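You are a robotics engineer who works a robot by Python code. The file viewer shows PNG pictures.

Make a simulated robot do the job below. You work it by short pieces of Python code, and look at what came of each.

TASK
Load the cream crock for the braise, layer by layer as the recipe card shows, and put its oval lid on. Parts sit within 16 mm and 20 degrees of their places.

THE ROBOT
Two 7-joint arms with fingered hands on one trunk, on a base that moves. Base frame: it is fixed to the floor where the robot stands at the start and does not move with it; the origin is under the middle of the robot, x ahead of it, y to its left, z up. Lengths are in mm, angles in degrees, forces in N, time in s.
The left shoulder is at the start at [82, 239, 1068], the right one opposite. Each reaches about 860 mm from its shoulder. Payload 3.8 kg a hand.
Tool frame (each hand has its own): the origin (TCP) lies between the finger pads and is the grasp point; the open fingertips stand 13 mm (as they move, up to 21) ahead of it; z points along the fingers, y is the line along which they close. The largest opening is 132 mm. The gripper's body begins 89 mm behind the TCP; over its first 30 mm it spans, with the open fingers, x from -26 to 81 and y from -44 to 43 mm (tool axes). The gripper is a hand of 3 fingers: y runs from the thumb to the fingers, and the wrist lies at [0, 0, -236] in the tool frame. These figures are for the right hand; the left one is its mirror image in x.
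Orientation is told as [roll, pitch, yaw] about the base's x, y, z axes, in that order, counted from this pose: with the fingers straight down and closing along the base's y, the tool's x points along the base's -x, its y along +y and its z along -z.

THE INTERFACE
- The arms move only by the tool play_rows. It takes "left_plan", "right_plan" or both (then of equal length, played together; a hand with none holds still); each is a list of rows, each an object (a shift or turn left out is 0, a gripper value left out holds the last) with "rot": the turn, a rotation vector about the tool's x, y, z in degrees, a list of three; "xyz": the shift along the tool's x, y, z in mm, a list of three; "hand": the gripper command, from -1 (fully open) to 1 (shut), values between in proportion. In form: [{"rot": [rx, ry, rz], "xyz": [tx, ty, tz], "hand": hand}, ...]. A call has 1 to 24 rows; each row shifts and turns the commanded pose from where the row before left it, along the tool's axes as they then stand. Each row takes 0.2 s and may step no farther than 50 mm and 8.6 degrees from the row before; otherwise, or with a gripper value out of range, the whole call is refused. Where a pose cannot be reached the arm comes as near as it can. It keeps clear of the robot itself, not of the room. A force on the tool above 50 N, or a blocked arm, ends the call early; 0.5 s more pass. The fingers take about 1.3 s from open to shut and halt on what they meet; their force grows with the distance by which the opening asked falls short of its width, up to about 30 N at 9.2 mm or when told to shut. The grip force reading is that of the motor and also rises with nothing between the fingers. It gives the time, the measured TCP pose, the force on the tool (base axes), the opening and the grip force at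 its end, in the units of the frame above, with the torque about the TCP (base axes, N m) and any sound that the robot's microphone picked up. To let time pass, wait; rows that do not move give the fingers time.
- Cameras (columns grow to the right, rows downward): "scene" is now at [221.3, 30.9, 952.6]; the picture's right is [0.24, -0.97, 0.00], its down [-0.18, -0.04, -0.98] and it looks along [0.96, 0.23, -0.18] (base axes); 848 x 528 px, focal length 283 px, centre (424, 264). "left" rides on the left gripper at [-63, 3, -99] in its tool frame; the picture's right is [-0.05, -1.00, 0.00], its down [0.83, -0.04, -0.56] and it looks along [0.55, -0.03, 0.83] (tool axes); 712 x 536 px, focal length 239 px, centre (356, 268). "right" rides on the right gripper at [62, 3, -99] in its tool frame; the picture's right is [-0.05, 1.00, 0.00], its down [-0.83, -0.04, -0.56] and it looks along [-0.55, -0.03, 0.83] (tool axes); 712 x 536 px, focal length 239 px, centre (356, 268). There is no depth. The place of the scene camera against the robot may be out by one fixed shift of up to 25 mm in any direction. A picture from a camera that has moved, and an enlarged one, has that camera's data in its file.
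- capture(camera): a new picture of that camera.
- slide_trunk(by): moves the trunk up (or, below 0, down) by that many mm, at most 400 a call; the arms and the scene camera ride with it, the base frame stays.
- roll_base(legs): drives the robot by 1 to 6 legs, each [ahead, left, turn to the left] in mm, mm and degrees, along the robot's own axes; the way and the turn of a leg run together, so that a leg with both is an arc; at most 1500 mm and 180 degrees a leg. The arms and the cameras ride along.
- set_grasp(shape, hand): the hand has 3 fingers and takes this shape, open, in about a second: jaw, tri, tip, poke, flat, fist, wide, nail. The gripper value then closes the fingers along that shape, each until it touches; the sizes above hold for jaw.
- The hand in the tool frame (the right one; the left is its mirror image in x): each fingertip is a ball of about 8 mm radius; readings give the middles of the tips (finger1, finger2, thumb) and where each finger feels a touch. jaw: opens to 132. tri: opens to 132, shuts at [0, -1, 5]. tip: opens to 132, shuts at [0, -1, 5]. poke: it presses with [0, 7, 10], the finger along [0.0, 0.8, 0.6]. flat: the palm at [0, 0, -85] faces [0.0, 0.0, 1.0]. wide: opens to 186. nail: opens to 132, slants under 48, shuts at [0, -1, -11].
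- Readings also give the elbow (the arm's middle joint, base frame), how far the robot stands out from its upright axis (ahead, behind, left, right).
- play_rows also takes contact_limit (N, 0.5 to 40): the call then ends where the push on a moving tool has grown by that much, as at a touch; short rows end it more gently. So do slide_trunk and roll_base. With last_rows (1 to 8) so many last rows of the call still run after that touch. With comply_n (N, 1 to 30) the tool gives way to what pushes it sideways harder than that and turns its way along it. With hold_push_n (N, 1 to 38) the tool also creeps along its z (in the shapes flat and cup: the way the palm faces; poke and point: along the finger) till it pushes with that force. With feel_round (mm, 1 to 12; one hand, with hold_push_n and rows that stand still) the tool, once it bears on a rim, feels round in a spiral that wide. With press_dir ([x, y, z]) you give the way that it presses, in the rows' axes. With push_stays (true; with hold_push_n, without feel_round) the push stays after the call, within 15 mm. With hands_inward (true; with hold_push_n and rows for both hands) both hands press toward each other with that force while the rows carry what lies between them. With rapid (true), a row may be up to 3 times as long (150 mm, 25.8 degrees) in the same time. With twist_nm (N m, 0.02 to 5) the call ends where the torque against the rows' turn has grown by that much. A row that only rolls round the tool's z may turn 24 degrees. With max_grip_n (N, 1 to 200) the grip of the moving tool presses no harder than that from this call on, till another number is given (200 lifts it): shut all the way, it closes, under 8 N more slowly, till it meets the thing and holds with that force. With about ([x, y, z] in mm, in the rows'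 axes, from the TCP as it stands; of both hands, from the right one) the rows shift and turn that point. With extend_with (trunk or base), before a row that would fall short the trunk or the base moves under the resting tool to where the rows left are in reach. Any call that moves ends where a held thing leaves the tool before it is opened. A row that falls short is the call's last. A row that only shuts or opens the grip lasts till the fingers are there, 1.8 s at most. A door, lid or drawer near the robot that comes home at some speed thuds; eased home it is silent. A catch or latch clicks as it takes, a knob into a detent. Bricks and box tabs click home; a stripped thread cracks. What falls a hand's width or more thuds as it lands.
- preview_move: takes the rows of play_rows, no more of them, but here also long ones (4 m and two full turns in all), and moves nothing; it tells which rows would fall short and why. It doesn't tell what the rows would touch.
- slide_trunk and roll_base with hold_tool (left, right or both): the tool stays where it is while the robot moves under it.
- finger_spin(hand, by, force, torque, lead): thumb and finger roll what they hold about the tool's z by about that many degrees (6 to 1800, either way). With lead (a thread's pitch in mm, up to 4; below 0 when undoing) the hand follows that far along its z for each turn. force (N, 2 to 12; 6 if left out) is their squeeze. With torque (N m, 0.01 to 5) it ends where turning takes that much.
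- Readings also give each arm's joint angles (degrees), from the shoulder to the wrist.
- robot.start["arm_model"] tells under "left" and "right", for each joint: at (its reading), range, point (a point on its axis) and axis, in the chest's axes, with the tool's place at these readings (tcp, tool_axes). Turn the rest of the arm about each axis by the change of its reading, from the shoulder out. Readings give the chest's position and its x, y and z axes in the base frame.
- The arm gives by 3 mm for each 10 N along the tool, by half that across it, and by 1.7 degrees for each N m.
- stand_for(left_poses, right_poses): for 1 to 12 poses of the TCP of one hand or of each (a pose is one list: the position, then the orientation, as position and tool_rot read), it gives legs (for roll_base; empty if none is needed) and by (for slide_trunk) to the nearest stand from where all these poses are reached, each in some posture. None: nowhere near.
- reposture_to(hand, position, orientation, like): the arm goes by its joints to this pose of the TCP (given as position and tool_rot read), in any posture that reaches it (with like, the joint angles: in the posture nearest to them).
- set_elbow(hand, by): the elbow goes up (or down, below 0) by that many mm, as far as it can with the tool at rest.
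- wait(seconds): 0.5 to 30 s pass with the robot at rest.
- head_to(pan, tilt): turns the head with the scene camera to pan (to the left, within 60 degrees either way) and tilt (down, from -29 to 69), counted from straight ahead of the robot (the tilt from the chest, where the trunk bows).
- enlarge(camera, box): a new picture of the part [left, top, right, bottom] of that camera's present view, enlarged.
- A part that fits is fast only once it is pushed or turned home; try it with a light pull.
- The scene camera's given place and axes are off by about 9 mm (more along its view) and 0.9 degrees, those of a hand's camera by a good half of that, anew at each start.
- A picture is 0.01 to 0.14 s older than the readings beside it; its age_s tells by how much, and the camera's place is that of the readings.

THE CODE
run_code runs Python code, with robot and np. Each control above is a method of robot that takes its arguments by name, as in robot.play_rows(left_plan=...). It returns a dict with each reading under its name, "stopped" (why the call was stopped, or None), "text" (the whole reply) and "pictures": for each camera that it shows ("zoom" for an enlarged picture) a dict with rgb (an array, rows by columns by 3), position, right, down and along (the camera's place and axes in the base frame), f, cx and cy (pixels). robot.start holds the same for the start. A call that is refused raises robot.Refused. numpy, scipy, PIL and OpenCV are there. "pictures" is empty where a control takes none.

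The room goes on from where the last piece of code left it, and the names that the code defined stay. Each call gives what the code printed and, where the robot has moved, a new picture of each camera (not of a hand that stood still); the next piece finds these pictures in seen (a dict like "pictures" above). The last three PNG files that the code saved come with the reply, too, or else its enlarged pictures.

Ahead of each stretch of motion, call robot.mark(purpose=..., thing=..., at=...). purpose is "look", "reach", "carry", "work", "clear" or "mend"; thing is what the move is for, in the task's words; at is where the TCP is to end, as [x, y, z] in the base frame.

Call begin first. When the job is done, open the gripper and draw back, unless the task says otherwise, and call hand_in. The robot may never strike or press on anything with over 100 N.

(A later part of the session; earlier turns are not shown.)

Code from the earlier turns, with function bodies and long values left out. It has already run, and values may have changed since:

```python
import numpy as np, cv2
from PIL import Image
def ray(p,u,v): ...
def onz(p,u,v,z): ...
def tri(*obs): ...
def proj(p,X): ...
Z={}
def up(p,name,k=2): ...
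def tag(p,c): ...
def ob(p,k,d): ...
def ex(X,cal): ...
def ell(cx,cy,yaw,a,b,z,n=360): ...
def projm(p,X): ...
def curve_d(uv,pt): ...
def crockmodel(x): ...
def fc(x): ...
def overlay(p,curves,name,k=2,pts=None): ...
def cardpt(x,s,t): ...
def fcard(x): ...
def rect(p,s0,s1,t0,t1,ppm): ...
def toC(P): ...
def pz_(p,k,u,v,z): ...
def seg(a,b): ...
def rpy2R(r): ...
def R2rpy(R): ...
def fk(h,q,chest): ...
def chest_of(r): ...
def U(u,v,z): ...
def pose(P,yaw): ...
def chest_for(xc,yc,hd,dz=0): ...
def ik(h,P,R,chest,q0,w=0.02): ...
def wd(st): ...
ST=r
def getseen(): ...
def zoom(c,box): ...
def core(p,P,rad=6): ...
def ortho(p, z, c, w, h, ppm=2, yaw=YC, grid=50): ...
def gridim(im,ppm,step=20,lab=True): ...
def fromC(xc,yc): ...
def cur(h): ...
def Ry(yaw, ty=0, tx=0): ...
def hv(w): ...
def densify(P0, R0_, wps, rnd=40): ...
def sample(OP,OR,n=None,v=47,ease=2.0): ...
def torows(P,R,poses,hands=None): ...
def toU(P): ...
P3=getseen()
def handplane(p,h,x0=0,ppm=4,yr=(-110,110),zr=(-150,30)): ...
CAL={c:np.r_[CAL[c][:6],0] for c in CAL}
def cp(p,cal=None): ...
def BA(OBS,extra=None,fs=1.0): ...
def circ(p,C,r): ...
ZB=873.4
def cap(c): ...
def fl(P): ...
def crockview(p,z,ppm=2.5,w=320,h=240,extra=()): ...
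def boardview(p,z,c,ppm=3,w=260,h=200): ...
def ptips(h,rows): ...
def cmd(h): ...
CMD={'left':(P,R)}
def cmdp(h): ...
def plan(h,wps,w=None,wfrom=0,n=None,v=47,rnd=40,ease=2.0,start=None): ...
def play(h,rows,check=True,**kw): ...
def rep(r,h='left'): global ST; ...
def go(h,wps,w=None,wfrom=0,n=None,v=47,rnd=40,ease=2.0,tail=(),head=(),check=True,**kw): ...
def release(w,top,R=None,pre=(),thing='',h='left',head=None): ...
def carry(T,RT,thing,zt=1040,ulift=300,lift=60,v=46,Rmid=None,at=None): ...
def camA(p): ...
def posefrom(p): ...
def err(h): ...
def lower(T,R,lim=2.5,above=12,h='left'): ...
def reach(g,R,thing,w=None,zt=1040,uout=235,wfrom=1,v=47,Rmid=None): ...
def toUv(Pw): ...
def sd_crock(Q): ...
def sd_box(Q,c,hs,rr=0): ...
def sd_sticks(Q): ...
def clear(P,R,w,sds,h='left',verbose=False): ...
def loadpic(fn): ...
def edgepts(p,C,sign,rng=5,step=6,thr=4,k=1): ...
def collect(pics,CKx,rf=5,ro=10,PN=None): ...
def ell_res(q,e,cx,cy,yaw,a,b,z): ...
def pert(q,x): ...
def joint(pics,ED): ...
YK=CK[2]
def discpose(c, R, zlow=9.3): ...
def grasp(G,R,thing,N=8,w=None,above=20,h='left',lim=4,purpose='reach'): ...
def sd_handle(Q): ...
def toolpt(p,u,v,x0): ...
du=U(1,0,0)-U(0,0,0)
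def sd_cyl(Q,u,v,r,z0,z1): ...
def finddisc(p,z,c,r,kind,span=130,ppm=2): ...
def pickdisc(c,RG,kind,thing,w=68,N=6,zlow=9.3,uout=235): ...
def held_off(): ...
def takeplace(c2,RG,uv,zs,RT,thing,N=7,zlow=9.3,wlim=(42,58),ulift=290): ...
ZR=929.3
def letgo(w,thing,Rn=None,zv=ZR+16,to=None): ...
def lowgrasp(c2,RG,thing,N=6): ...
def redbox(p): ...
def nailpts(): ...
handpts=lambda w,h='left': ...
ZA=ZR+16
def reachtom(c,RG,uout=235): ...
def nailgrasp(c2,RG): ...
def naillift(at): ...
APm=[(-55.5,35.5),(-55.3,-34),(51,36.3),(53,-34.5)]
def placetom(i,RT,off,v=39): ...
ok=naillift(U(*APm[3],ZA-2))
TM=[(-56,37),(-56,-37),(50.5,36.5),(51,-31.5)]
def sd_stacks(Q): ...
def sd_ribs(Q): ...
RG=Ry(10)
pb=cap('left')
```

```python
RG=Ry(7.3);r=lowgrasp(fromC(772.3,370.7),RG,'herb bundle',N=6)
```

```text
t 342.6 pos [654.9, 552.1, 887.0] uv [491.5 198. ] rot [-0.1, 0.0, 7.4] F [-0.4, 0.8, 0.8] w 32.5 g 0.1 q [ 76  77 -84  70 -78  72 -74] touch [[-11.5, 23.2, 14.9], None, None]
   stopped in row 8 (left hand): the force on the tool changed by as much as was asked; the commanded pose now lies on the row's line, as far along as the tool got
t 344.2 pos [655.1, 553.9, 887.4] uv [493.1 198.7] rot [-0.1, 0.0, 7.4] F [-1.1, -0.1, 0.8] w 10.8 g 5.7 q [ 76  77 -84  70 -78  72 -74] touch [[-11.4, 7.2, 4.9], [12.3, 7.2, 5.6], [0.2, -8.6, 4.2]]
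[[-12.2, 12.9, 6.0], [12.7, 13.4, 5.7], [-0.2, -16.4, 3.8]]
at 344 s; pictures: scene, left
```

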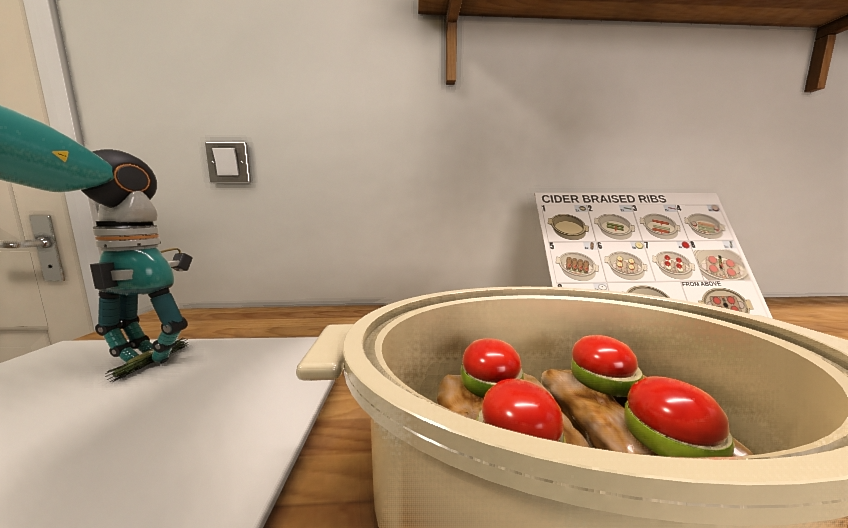

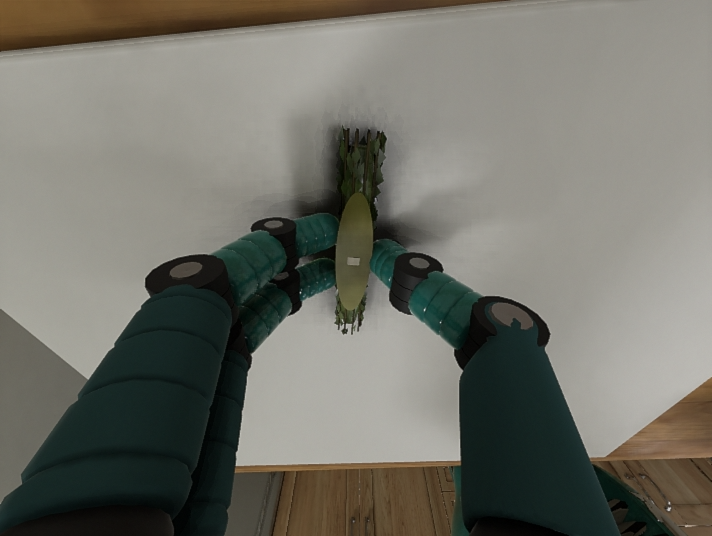

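```python
RT=Ry(YK,0,-5);o=np.array([0,-1,5.]);T=U(-3.5,1,ZR+10.5)-RT@o;print(toU(T),T[2],clear(T,RT,20,[sd_stacks,sd_ribs]))
r=carry(T+[0,0,45],RT,'herb bundle',zt=1035,ulift=290,lift=55,at=T,v=44)
pc=zoom('left',[200,60,510,330]);Image.fromarray(crockview(pc,ZR-16,4,160,170)).save('a.png');print(toU(cp(pc)['position']))
```

```text
[-2.94  1.  ] 944.8681292332063 [0.3, 1.8]
t 347.9 pos [605.1, 24.3, 991.1] uv [-1.   1.9] rot [4.7, -0.1, 16.4] F [0.4, 0.8, 0.3] w 10.3 g 5.5 q [106  24 -83  77 -78  88   0] touch [[-10.7, 6.8, 5.0], [12.8, 6.8, 5.5], [-0.4, -9.3, 4.0]]
[-7.86 59.34]
at 348 s; pictures: scene, left, a.png
```

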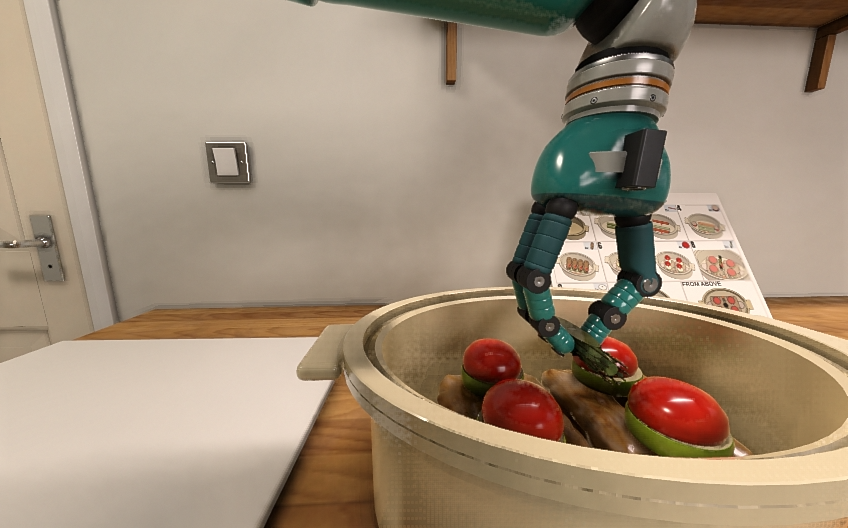

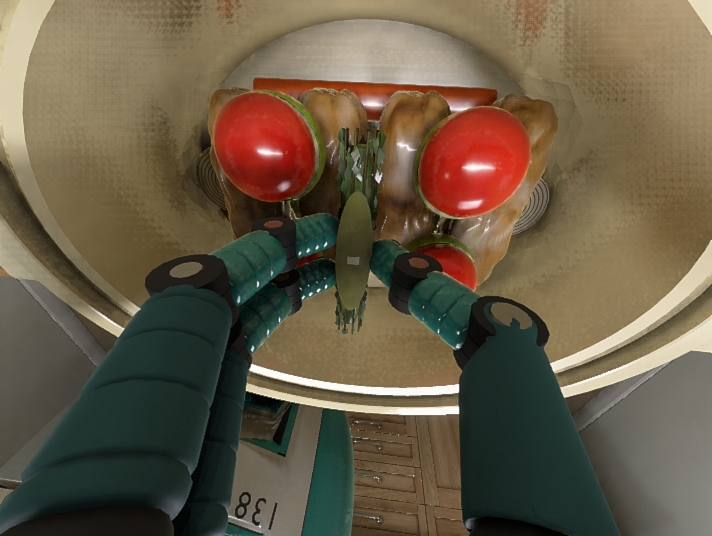

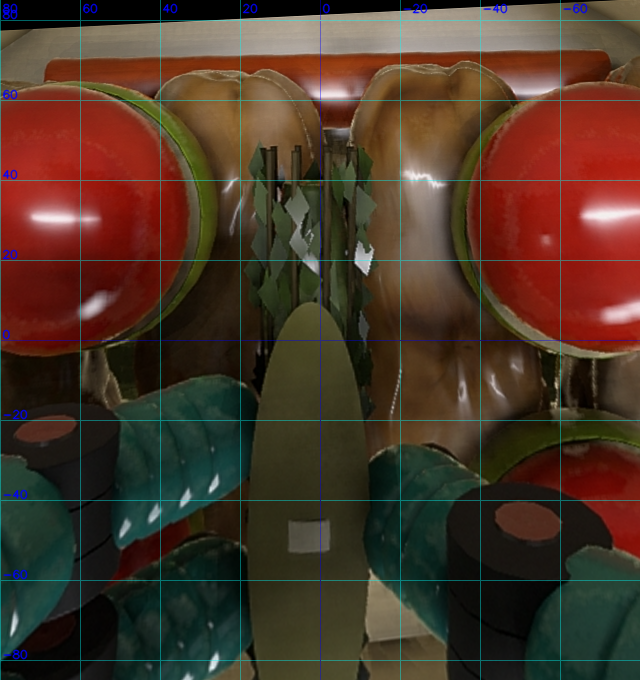

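```python
T=U(-3.8,1.5,ZR+10.5)-RT@o
r=lower(T,RT,above=30,lim=2);assert r['left_position'][2]<T[2]+4
P,R=cmdp('left')
r=release(20,U(20,0,1050),R=Ry(YK),pre=[(P+[0,0,55],R)],thing='herb bundle')
pc=zoom('left',[160,20,560,320]);Image.fromarray(crockview(pc,ZR+8,3,260,190)).save('a.png')
```

```text
t 350.2 pos [605.6, 22.2, 944.7] uv [-3.2  1.7] rot [4.7, -0.1, 16.4] F [-0.4, 0.6, 0.2] w 10.0 g 6.3 q [102  22 -85  77 -82  84   1] touch [[-10.8, 5.7, 4.9], [12.2, 6.9, 6.1], [-0.8, -9.2, 5.2]]
t 352.3 pos [595.9, 43.6, 1048.1] uv [20.1 -1.5] rot [0.2, -0.4, 16.2] F [0.7, -0.5, 0.8] w 20.2 g 0.1 q [108  32 -78  86 -76  89   2] touch None
at 352 s; pictures: scene, left, a.png
```

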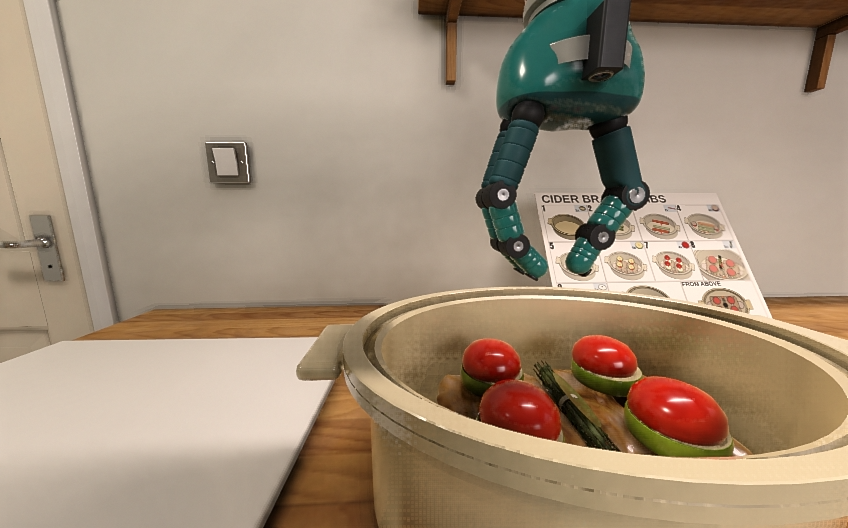

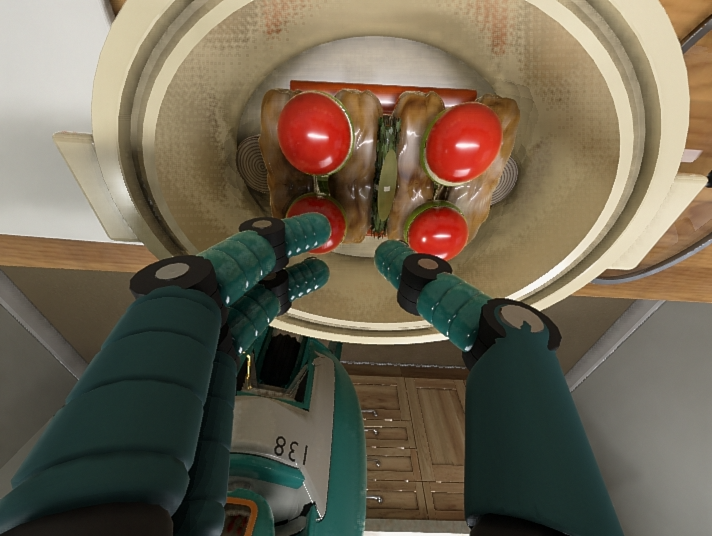

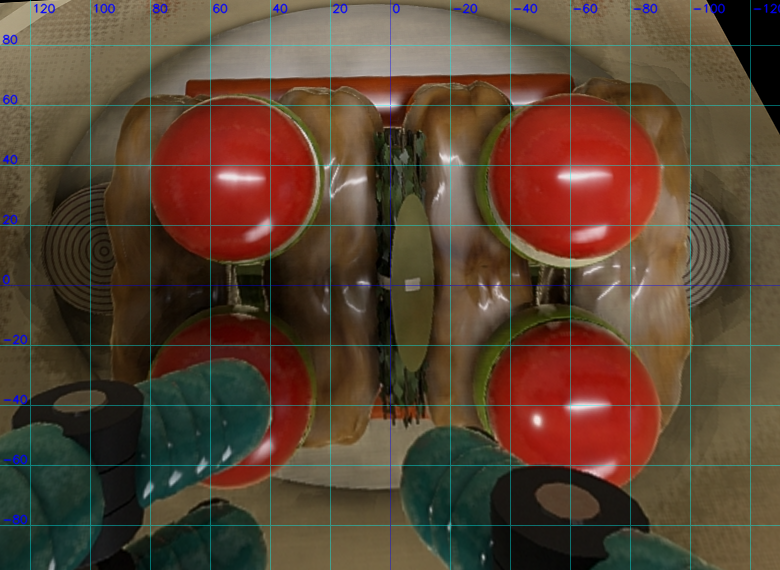

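```python
zl=zoom('left',[330,110,448,250]);zs=zoom('scene',[500,345,660,460]);uv=proj(cp(getseen().get('right',P3['right'])),U(-4,0,940));print(uv)
zr=zoom('right',[uv[0]-45,uv[1]-34,uv[0]+45,uv[1]+34])
def br(a,k=1.5): return np.clip(a.astype(float)*k,0,255).astype(np.uint8)
Image.fromarray(np.hstack([br(crockview(p,ZR+14,6,70,120)) for p in(zl,zs,zr)])).save('a.png');Image.fromarray(br(zs['rgb'])).save('b.png')
for p in(zl,zs,zr): print(toU(cp(p)['position']),cp(p)['position'][2])
```

```text
[391.98 327.38]
[20.19 55.3 ] 1142.686904609064
[ 123.52 -195.79] 1083.3191857003148
[-346.2  -93.7] 1255.2200376192384
at 352 s; pictures: a.png, b.png
```

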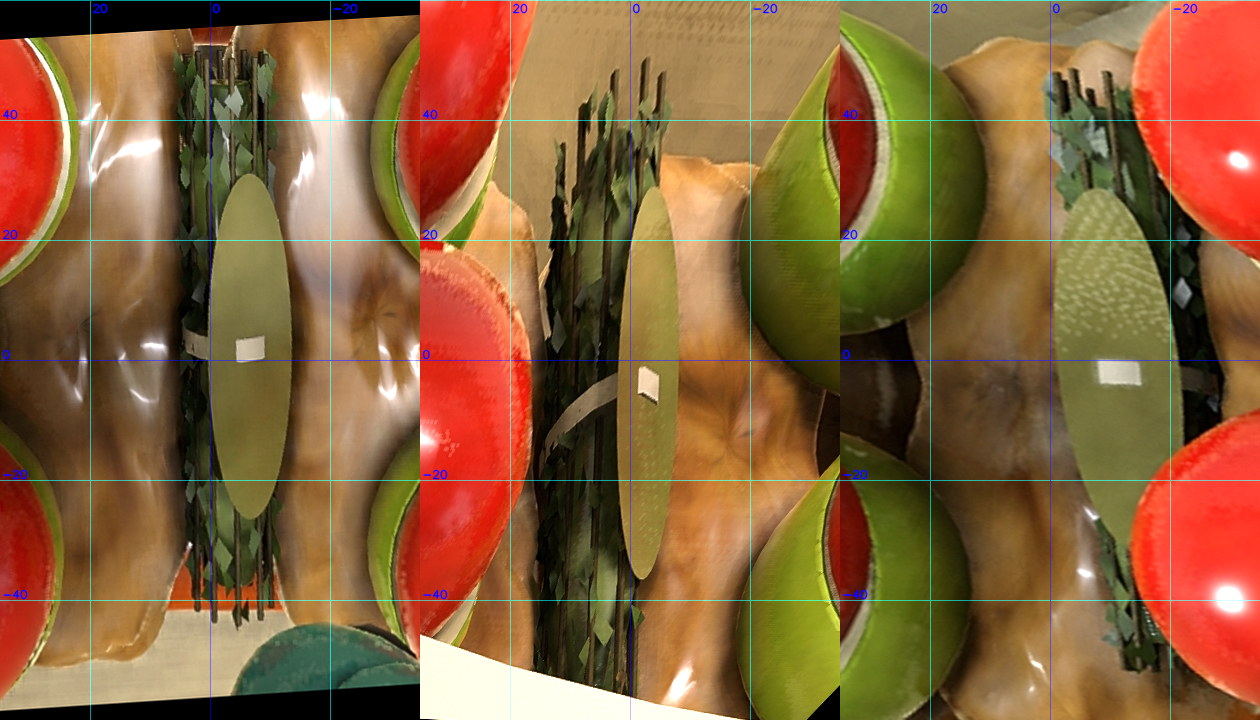

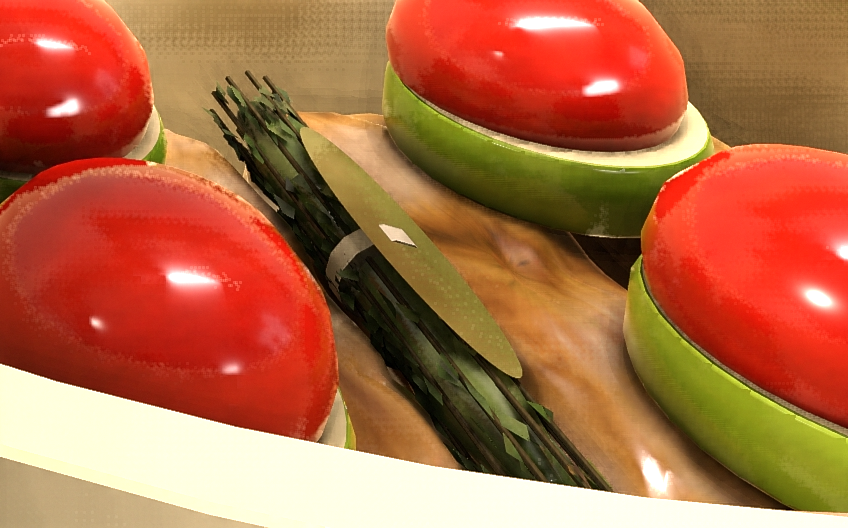

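```python
TM=[(-56,37),(-56,-37),(51,36),(52,-33)]
RT=Ry(YK,0,-3);G=U(-5.7,2,ZR+7.5)-RT@np.array([0,0,4.8]);print(clear(G,RT,20,[sd_stacks,sd_ribs]))
robot.mark(purpose="mend",thing="herb bundle",at=fl(G));CMD['left']=None
r=go('left',[(G+[0,0,70],RT),(G+[0,0,32],RT)],v=30,rnd=15)
r=lower(G,RT,above=20,lim=1.8);print(r['left_fingertips'])
zl=zoom('left',[270,120,440,330]);Image.fromarray(br(zl['rgb'])).save('a.png')
```

```text
[0.9, -0.9]
t 353.5 pos [609.4, 18.5, 973.3] uv [-7.8  4.4] rot [3.1, 0.1, 16.4] F [1.2, 0.0, -0.2] w 20.1 g 0.1 q [103  23 -83  77 -80  86   0] touch None
t 355.9 pos [605.3, 20.1, 943.9] uv [-5.1  0.9] rot [2.9, 0.1, 16.3] F [0.1, 0.0, -0.6] w 20.2 g 0.0 q [101  23 -84  78 -82  83   1] touch [None, None, [-0.7, -21.0, 13.6]]
   stopped in row 8 (left hand): the force on the tool changed by as much as was asked; the commanded pose now lies on the row's line, as far along as the tool got
[[-12.3, 16.8, 5.8], [12.2, 17.7, 5.5], [0.1, -19.0, 3.1]]
at 356 s; pictures: scene, left, a.png
```

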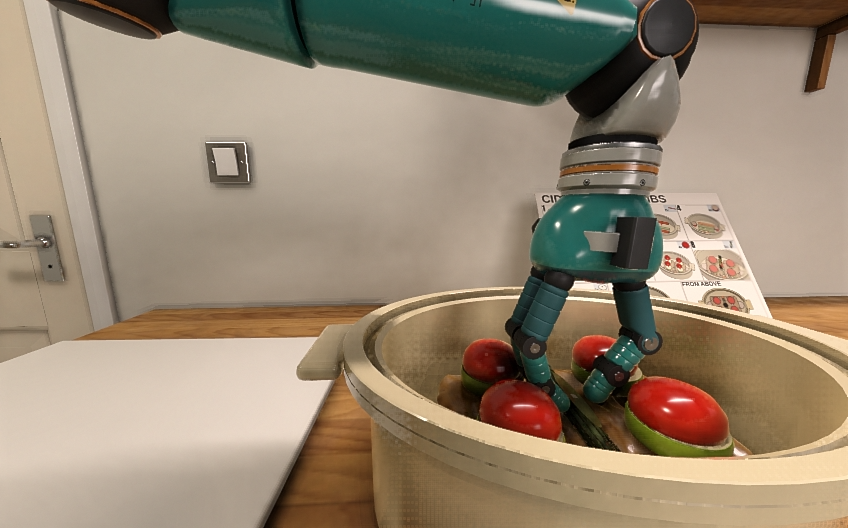

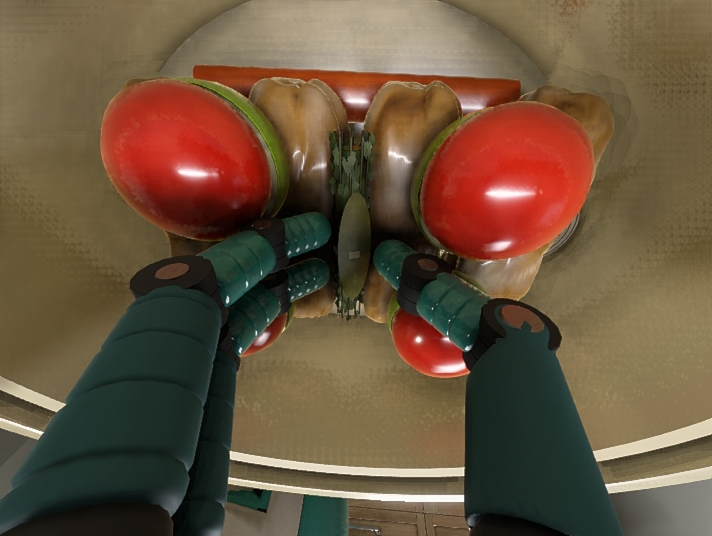

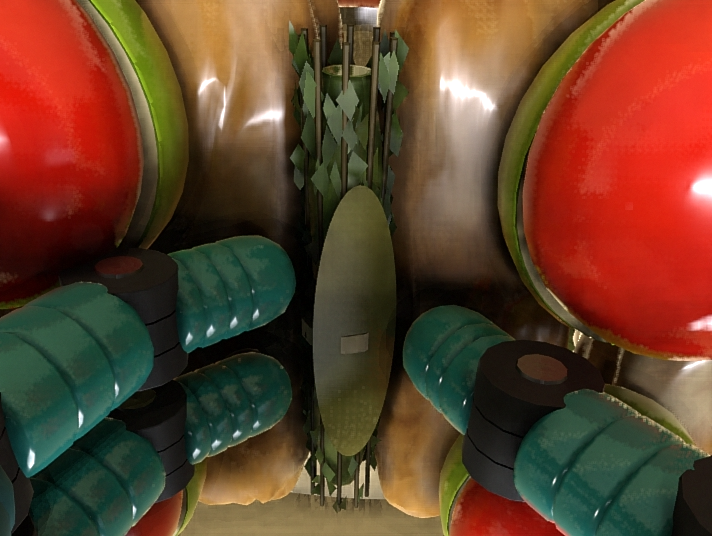

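```python
def herbview(name='a.png',z=935):
    zl=zoom('left',[290,100,420,330]);a,_=ortho(zl,z,U(0,20,0),50,90,8,yaw=YK);Image.fromarray(br(gridim(a,8,5),1.7)).save(name);print('cam',toU(cp(zl)['position']).round(1),cp(zl)['position'][2].round(1))
herbview('a.png')
CMD['left']=None;P,R=cmdp('left');RT=Ry(YK,0,2)
G=U(-1.0,2,941)-RT@np.array([0,8,13]);robot.mark(purpose="mend",thing="herb bundle",at=fl(G))
r=go('left',[(P+[0,0,17],R),(G+[0,0,8],RT)],v=9,rnd=3,ease=1,tail=[dict(hand=hv(2))])
print(r['left_fingertips'])
r=go('left',[(G-[0,0,6],RT)],v=2,ease=1,contact_limit=1.2);print(r['left_fingertips'])
herbview('b.png')
```

```text
cam [-10.   59.5] 1035.8
t 359.0 pos [607.9, 16.7, 961.6] uv [-9.1  2.4] rot [-2.1, -0.3, 16.2] F [-1.4, 0.0, 0.7] w 0.0 g 6.3 q [101  27 -82  82 -83  81   2] touch None
[[-12.0, 2.5, 4.4], [12.3, 4.4, 3.0], [0.3, -4.6, 3.3]]
t 360.9 pos [608.5, 16.7, 949.1] uv [-9.3  3. ] rot [-2.1, -0.3, 16.2] F [-0.3, 1.2, 1.1] w 0.0 g 6.1 q [100  26 -83  82 -84  80   2] touch None
[[-12.0, 2.5, 4.4], [12.3, 4.4, 3.0], [0.3, -4.6, 3.3]]
cam [-3.4 58.6] 1042.7
at 361 s; pictures: scene, left, a.png, b.png
```

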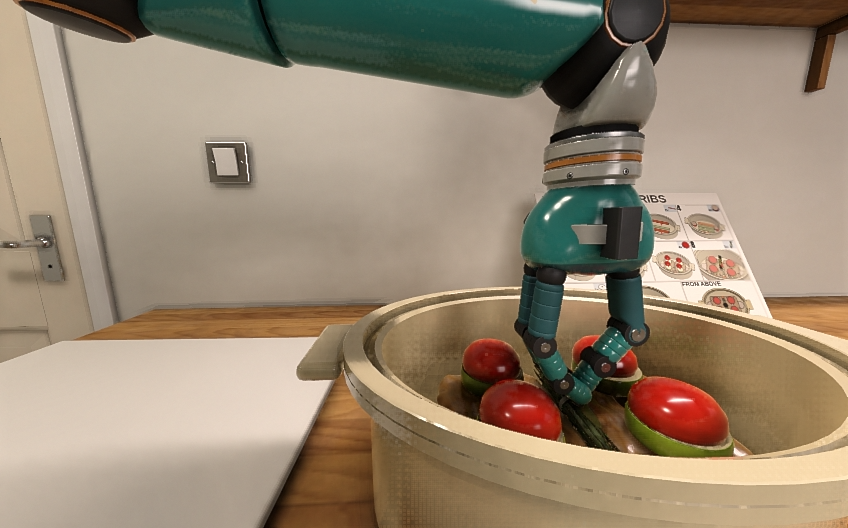

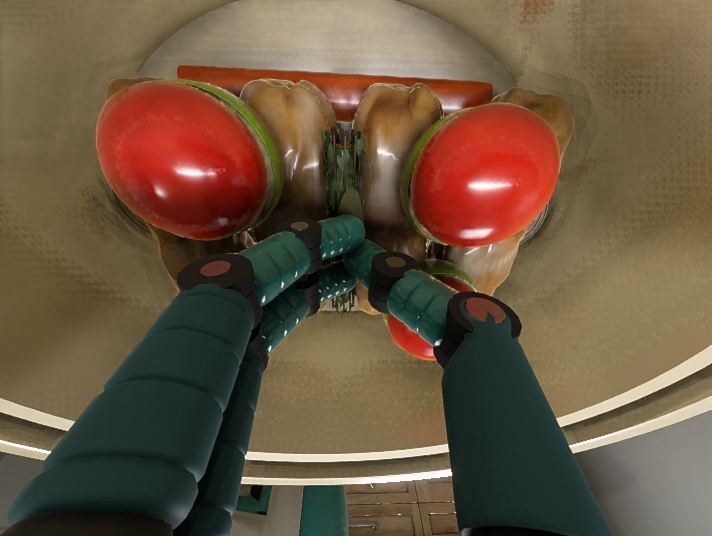

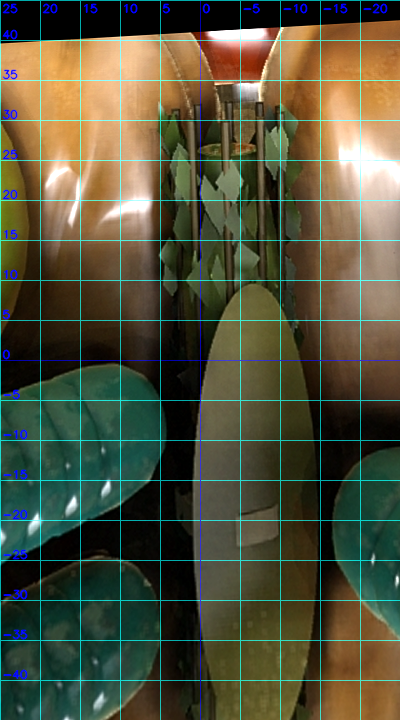

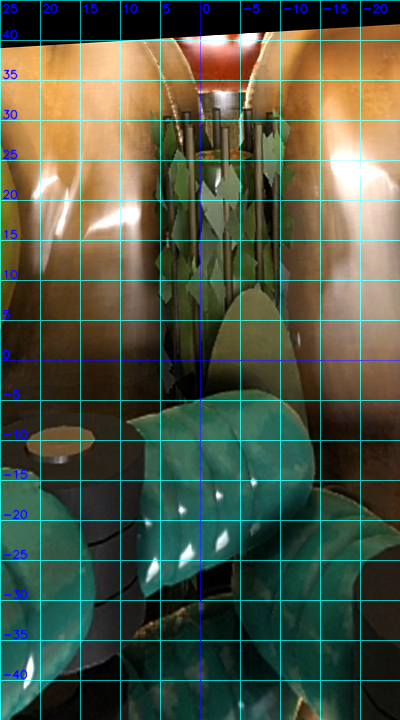

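```python
P,R=cmdp('left')
r=go('left',[(P+1.3*du-[0,0,1.5],R),(P+1.3*du-[0,0,8],R)],v=1.2,rnd=0,ease=1,contact_limit=1.5);print(r['left_fingertips'])
herbview('b.png')
```

```text
t 362.4 pos [607.9, 18.6, 949.2] uv [-7.3  2.9] rot [-2.1, -0.3, 16.2] F [-0.1, 0.3, 0.0] w 0.0 g 5.9 q [100  26 -83  83 -84  80   2] touch None
   stopped in row 4 (left hand): the force on the tool changed by as much as was asked; the commanded pose now lies on the row's line, as far along as the tool got
[[-11.3, 3.0, 5.4], [12.3, 4.4, 3.0], [0.3, -4.6, 3.3]]
cam [-2.8 58.5] 1043.4
at 362 s; pictures: scene, b.png
```

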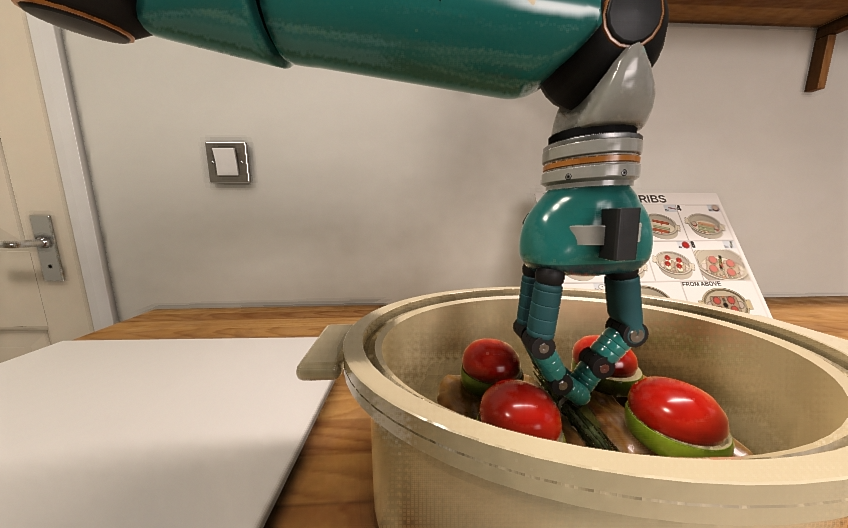

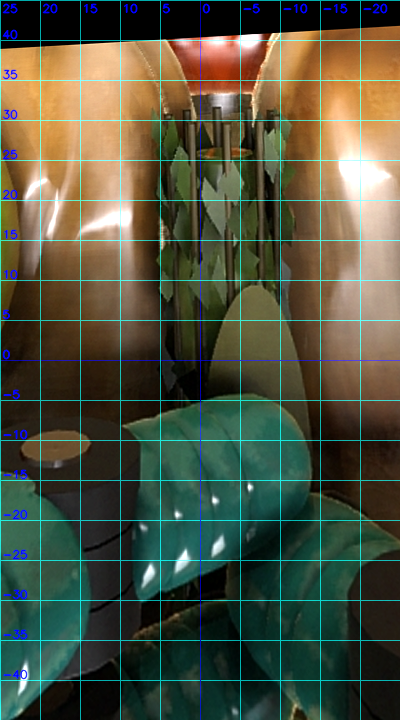

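```python
r=play('left',[dict()]*3+[dict(xyz=[0,0.7,0])]*5+[dict()],check=False,hold_push_n=1.5);print(r['left_fingertips'])
herbview('b.png')
```

```text
t 364.7 pos [606.7, 20.7, 946.8] uv [-5.   2.4] rot [-2.1, -0.3, 16.2] F [0.7, 0.5, 1.5] w 0.0 g 6.1 q [100  27 -83  84 -84  79   2] touch None
[[-12.2, 1.8, 4.3], [12.3, 4.4, 3.0], [0.3, -4.6, 3.3]]
cam [ 0.4 61. ] 1039.7
at 365 s; pictures: scene, left, b.png
```

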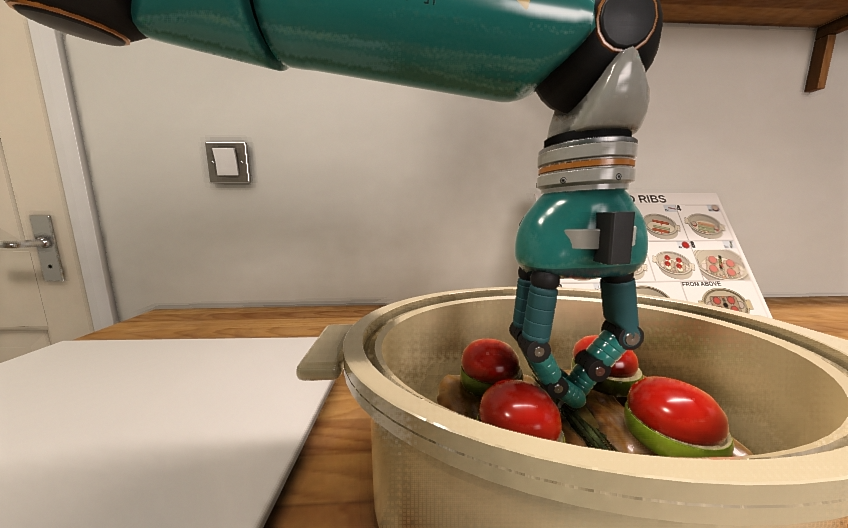

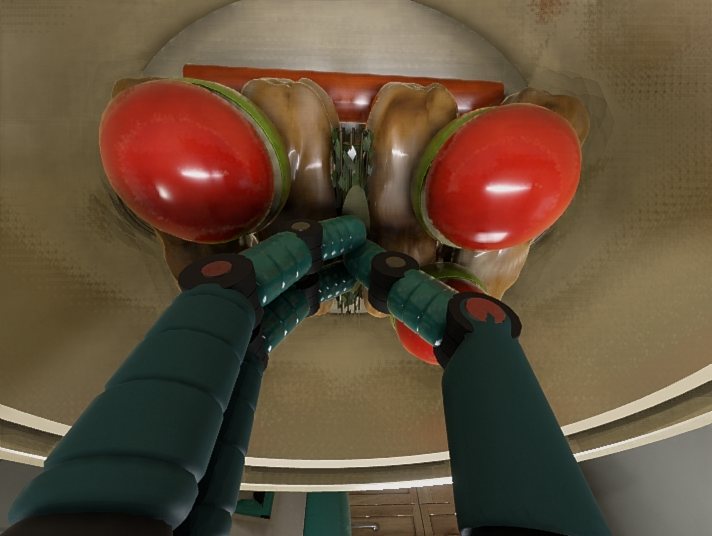

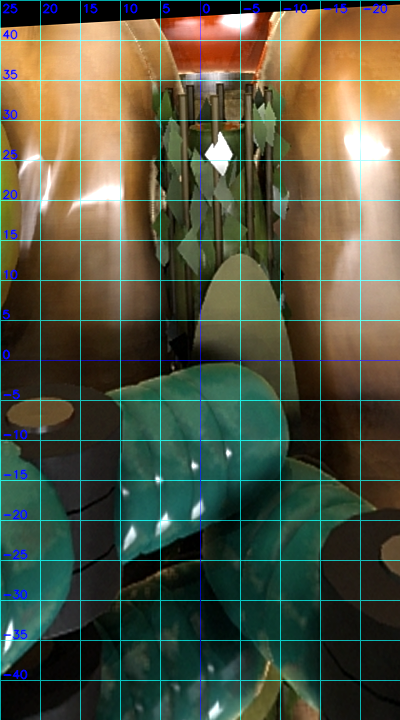

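```python
CMD['left']=None
r=play('left',[dict(xyz=[0,0,-4]),dict(xyz=[0,0,-4])],check=False)
herbview('b.png')
zl=zoom('left',[290,100,420,330]);zs=zoom('scene',[500,345,660,460]);zr=zoom('right',[347,293,437,361])
Image.fromarray(np.hstack([br(crockview(p,937,6,70,120)) for p in(zl,zs,zr)])).save('a.png')
```

```text
t 366.3 pos [606.2, 20.8, 953.5] uv [-4.7  1.9] rot [-2.0, -0.2, 16.2] F [0.3, -0.3, 0.0] w 0.0 g 6.1 q [100  27 -82  84 -84  80   3] touch None
cam [ 0.8 58.9] 1046.7
at 366 s; pictures: scene, left, b.png, a.png
```

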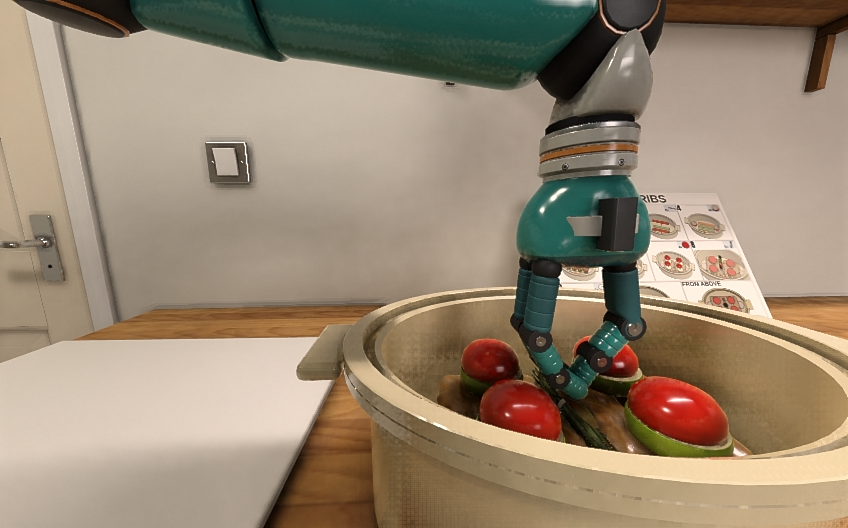

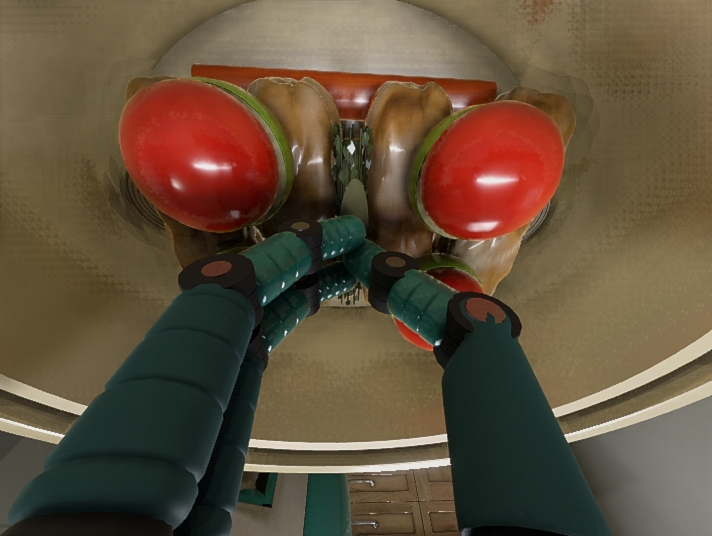

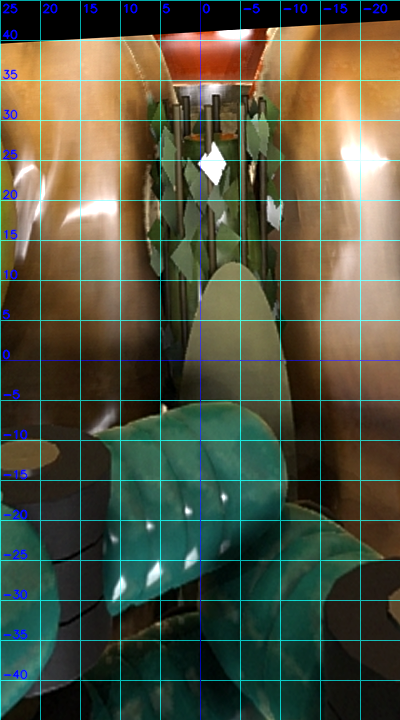

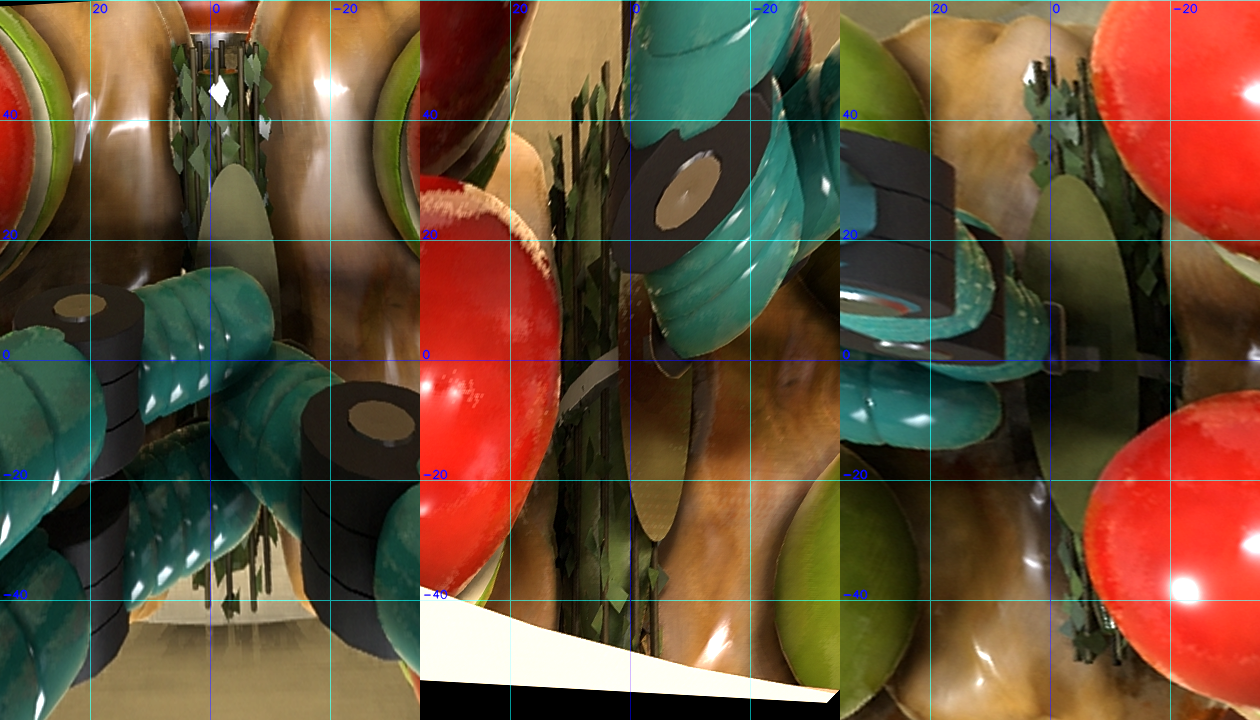

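```python
pr=cap('right');ps=cap('scene')
print(cp(pr)['position'],cp(ps)['position'])
print(proj(cp(pr),[720,-293,890]),proj(cp(ps),[720,-293,890]))
Image.fromarray(cv2.resize(pr['rgb'],None,fx=2,fy=2,interpolation=cv2.INTER_CUBIC)).save('a.png')
Image.fromarray(cv2.resize(ps['rgb'],None,fx=2,fy=2,interpolation=cv2.INTER_CUBIC)).save('b.png')
print(CAL)
```

```text
[ 610.42 -334.4  1257.02] [ 380.41   88.58 1083.32]
[282.96 160.01] [890.1  415.85]
{'scene': array([ 4.63, 12.09, -9.98,  0.31,  0.31,  0.18, -0.02]), 'left': array([ 2.28,  1.36,  7.61, -0.33,  0.01, -0.49,  0.05]), 'right': array([-0.16,  2.61, -9.11,  0.09,  0.51, -0.13, -0.07])}
at 366 s; pictures: a.png, b.png
```

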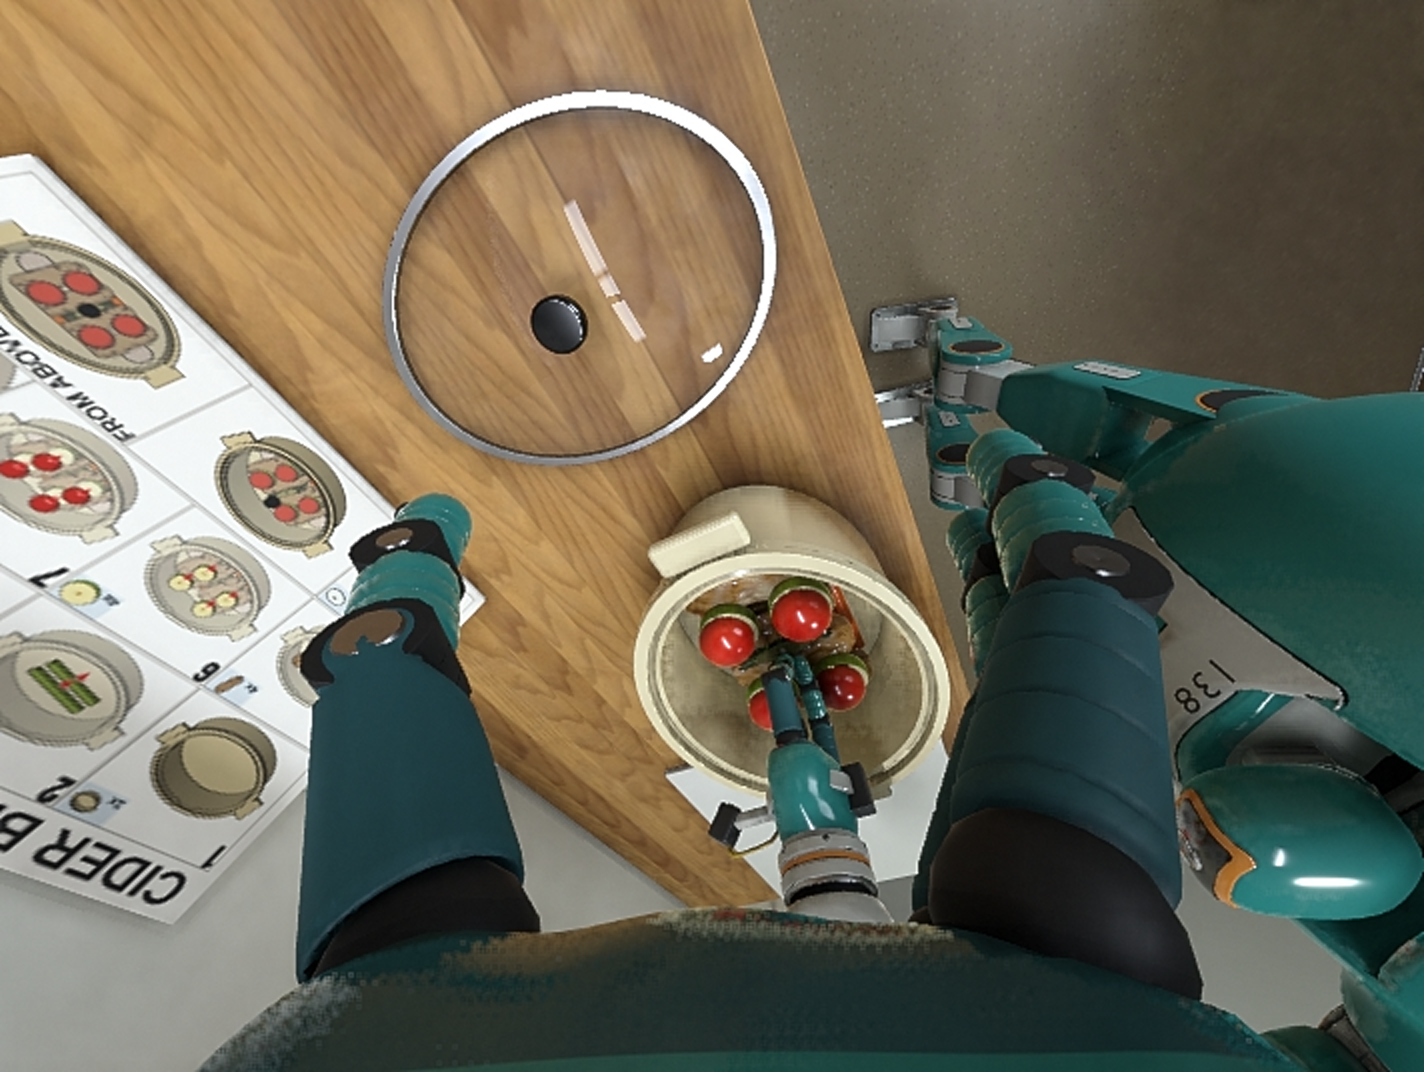

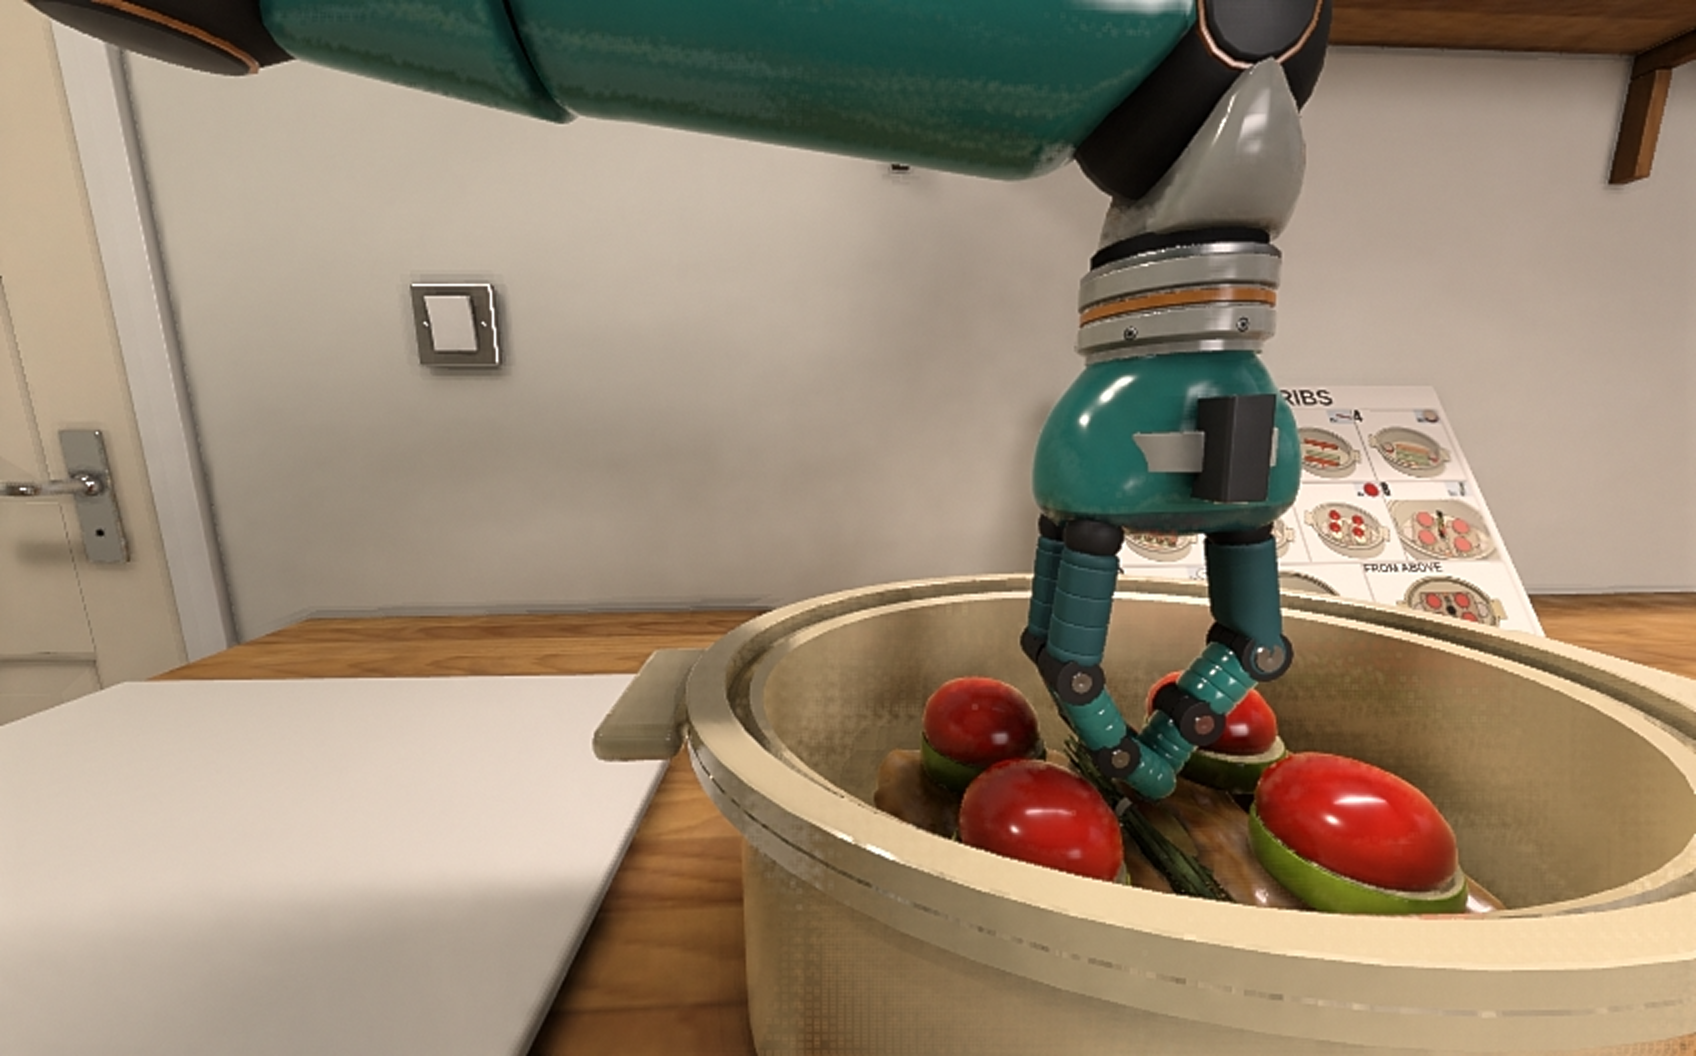

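```python
print(list(Z.keys()))
zl=zoom('right',[180,35,400,245]);Z['lid_r']=zl
zk=zoom('right',[250,135,310,190]);Z['knob_r']=zk
Image.fromarray(zl['rgb']).save('a.png');Image.fromarray(zk['rgb']).save('b.png');Image.fromarray(Z['lid_s']['rgb']).save('c.png')
print(zl['rgb'].shape,zl['f'],zk['f'],Z['lid_s']['f'],cp(Z['lid_s'])['position'])
```

```text
['card_s', 'card_r', 'board_s', 'board_r', 'card_s2', 'card_s3', 'crock_r', 'crock_s', 'lid_s', 'board_l', 'board_s2', 'card_s0', 'body_l', 'l2', 'r2', 'r2c', 'l2c', 's2', 's2c', 'hand3', 'l3', 'r3', 'tips', 'hand4']
(536, 712, 3) 610.0 2329.1 930.5 [ 225.51   23.85 1082.34]
at 366 s; pictures: a.png, b.png, c.png
```

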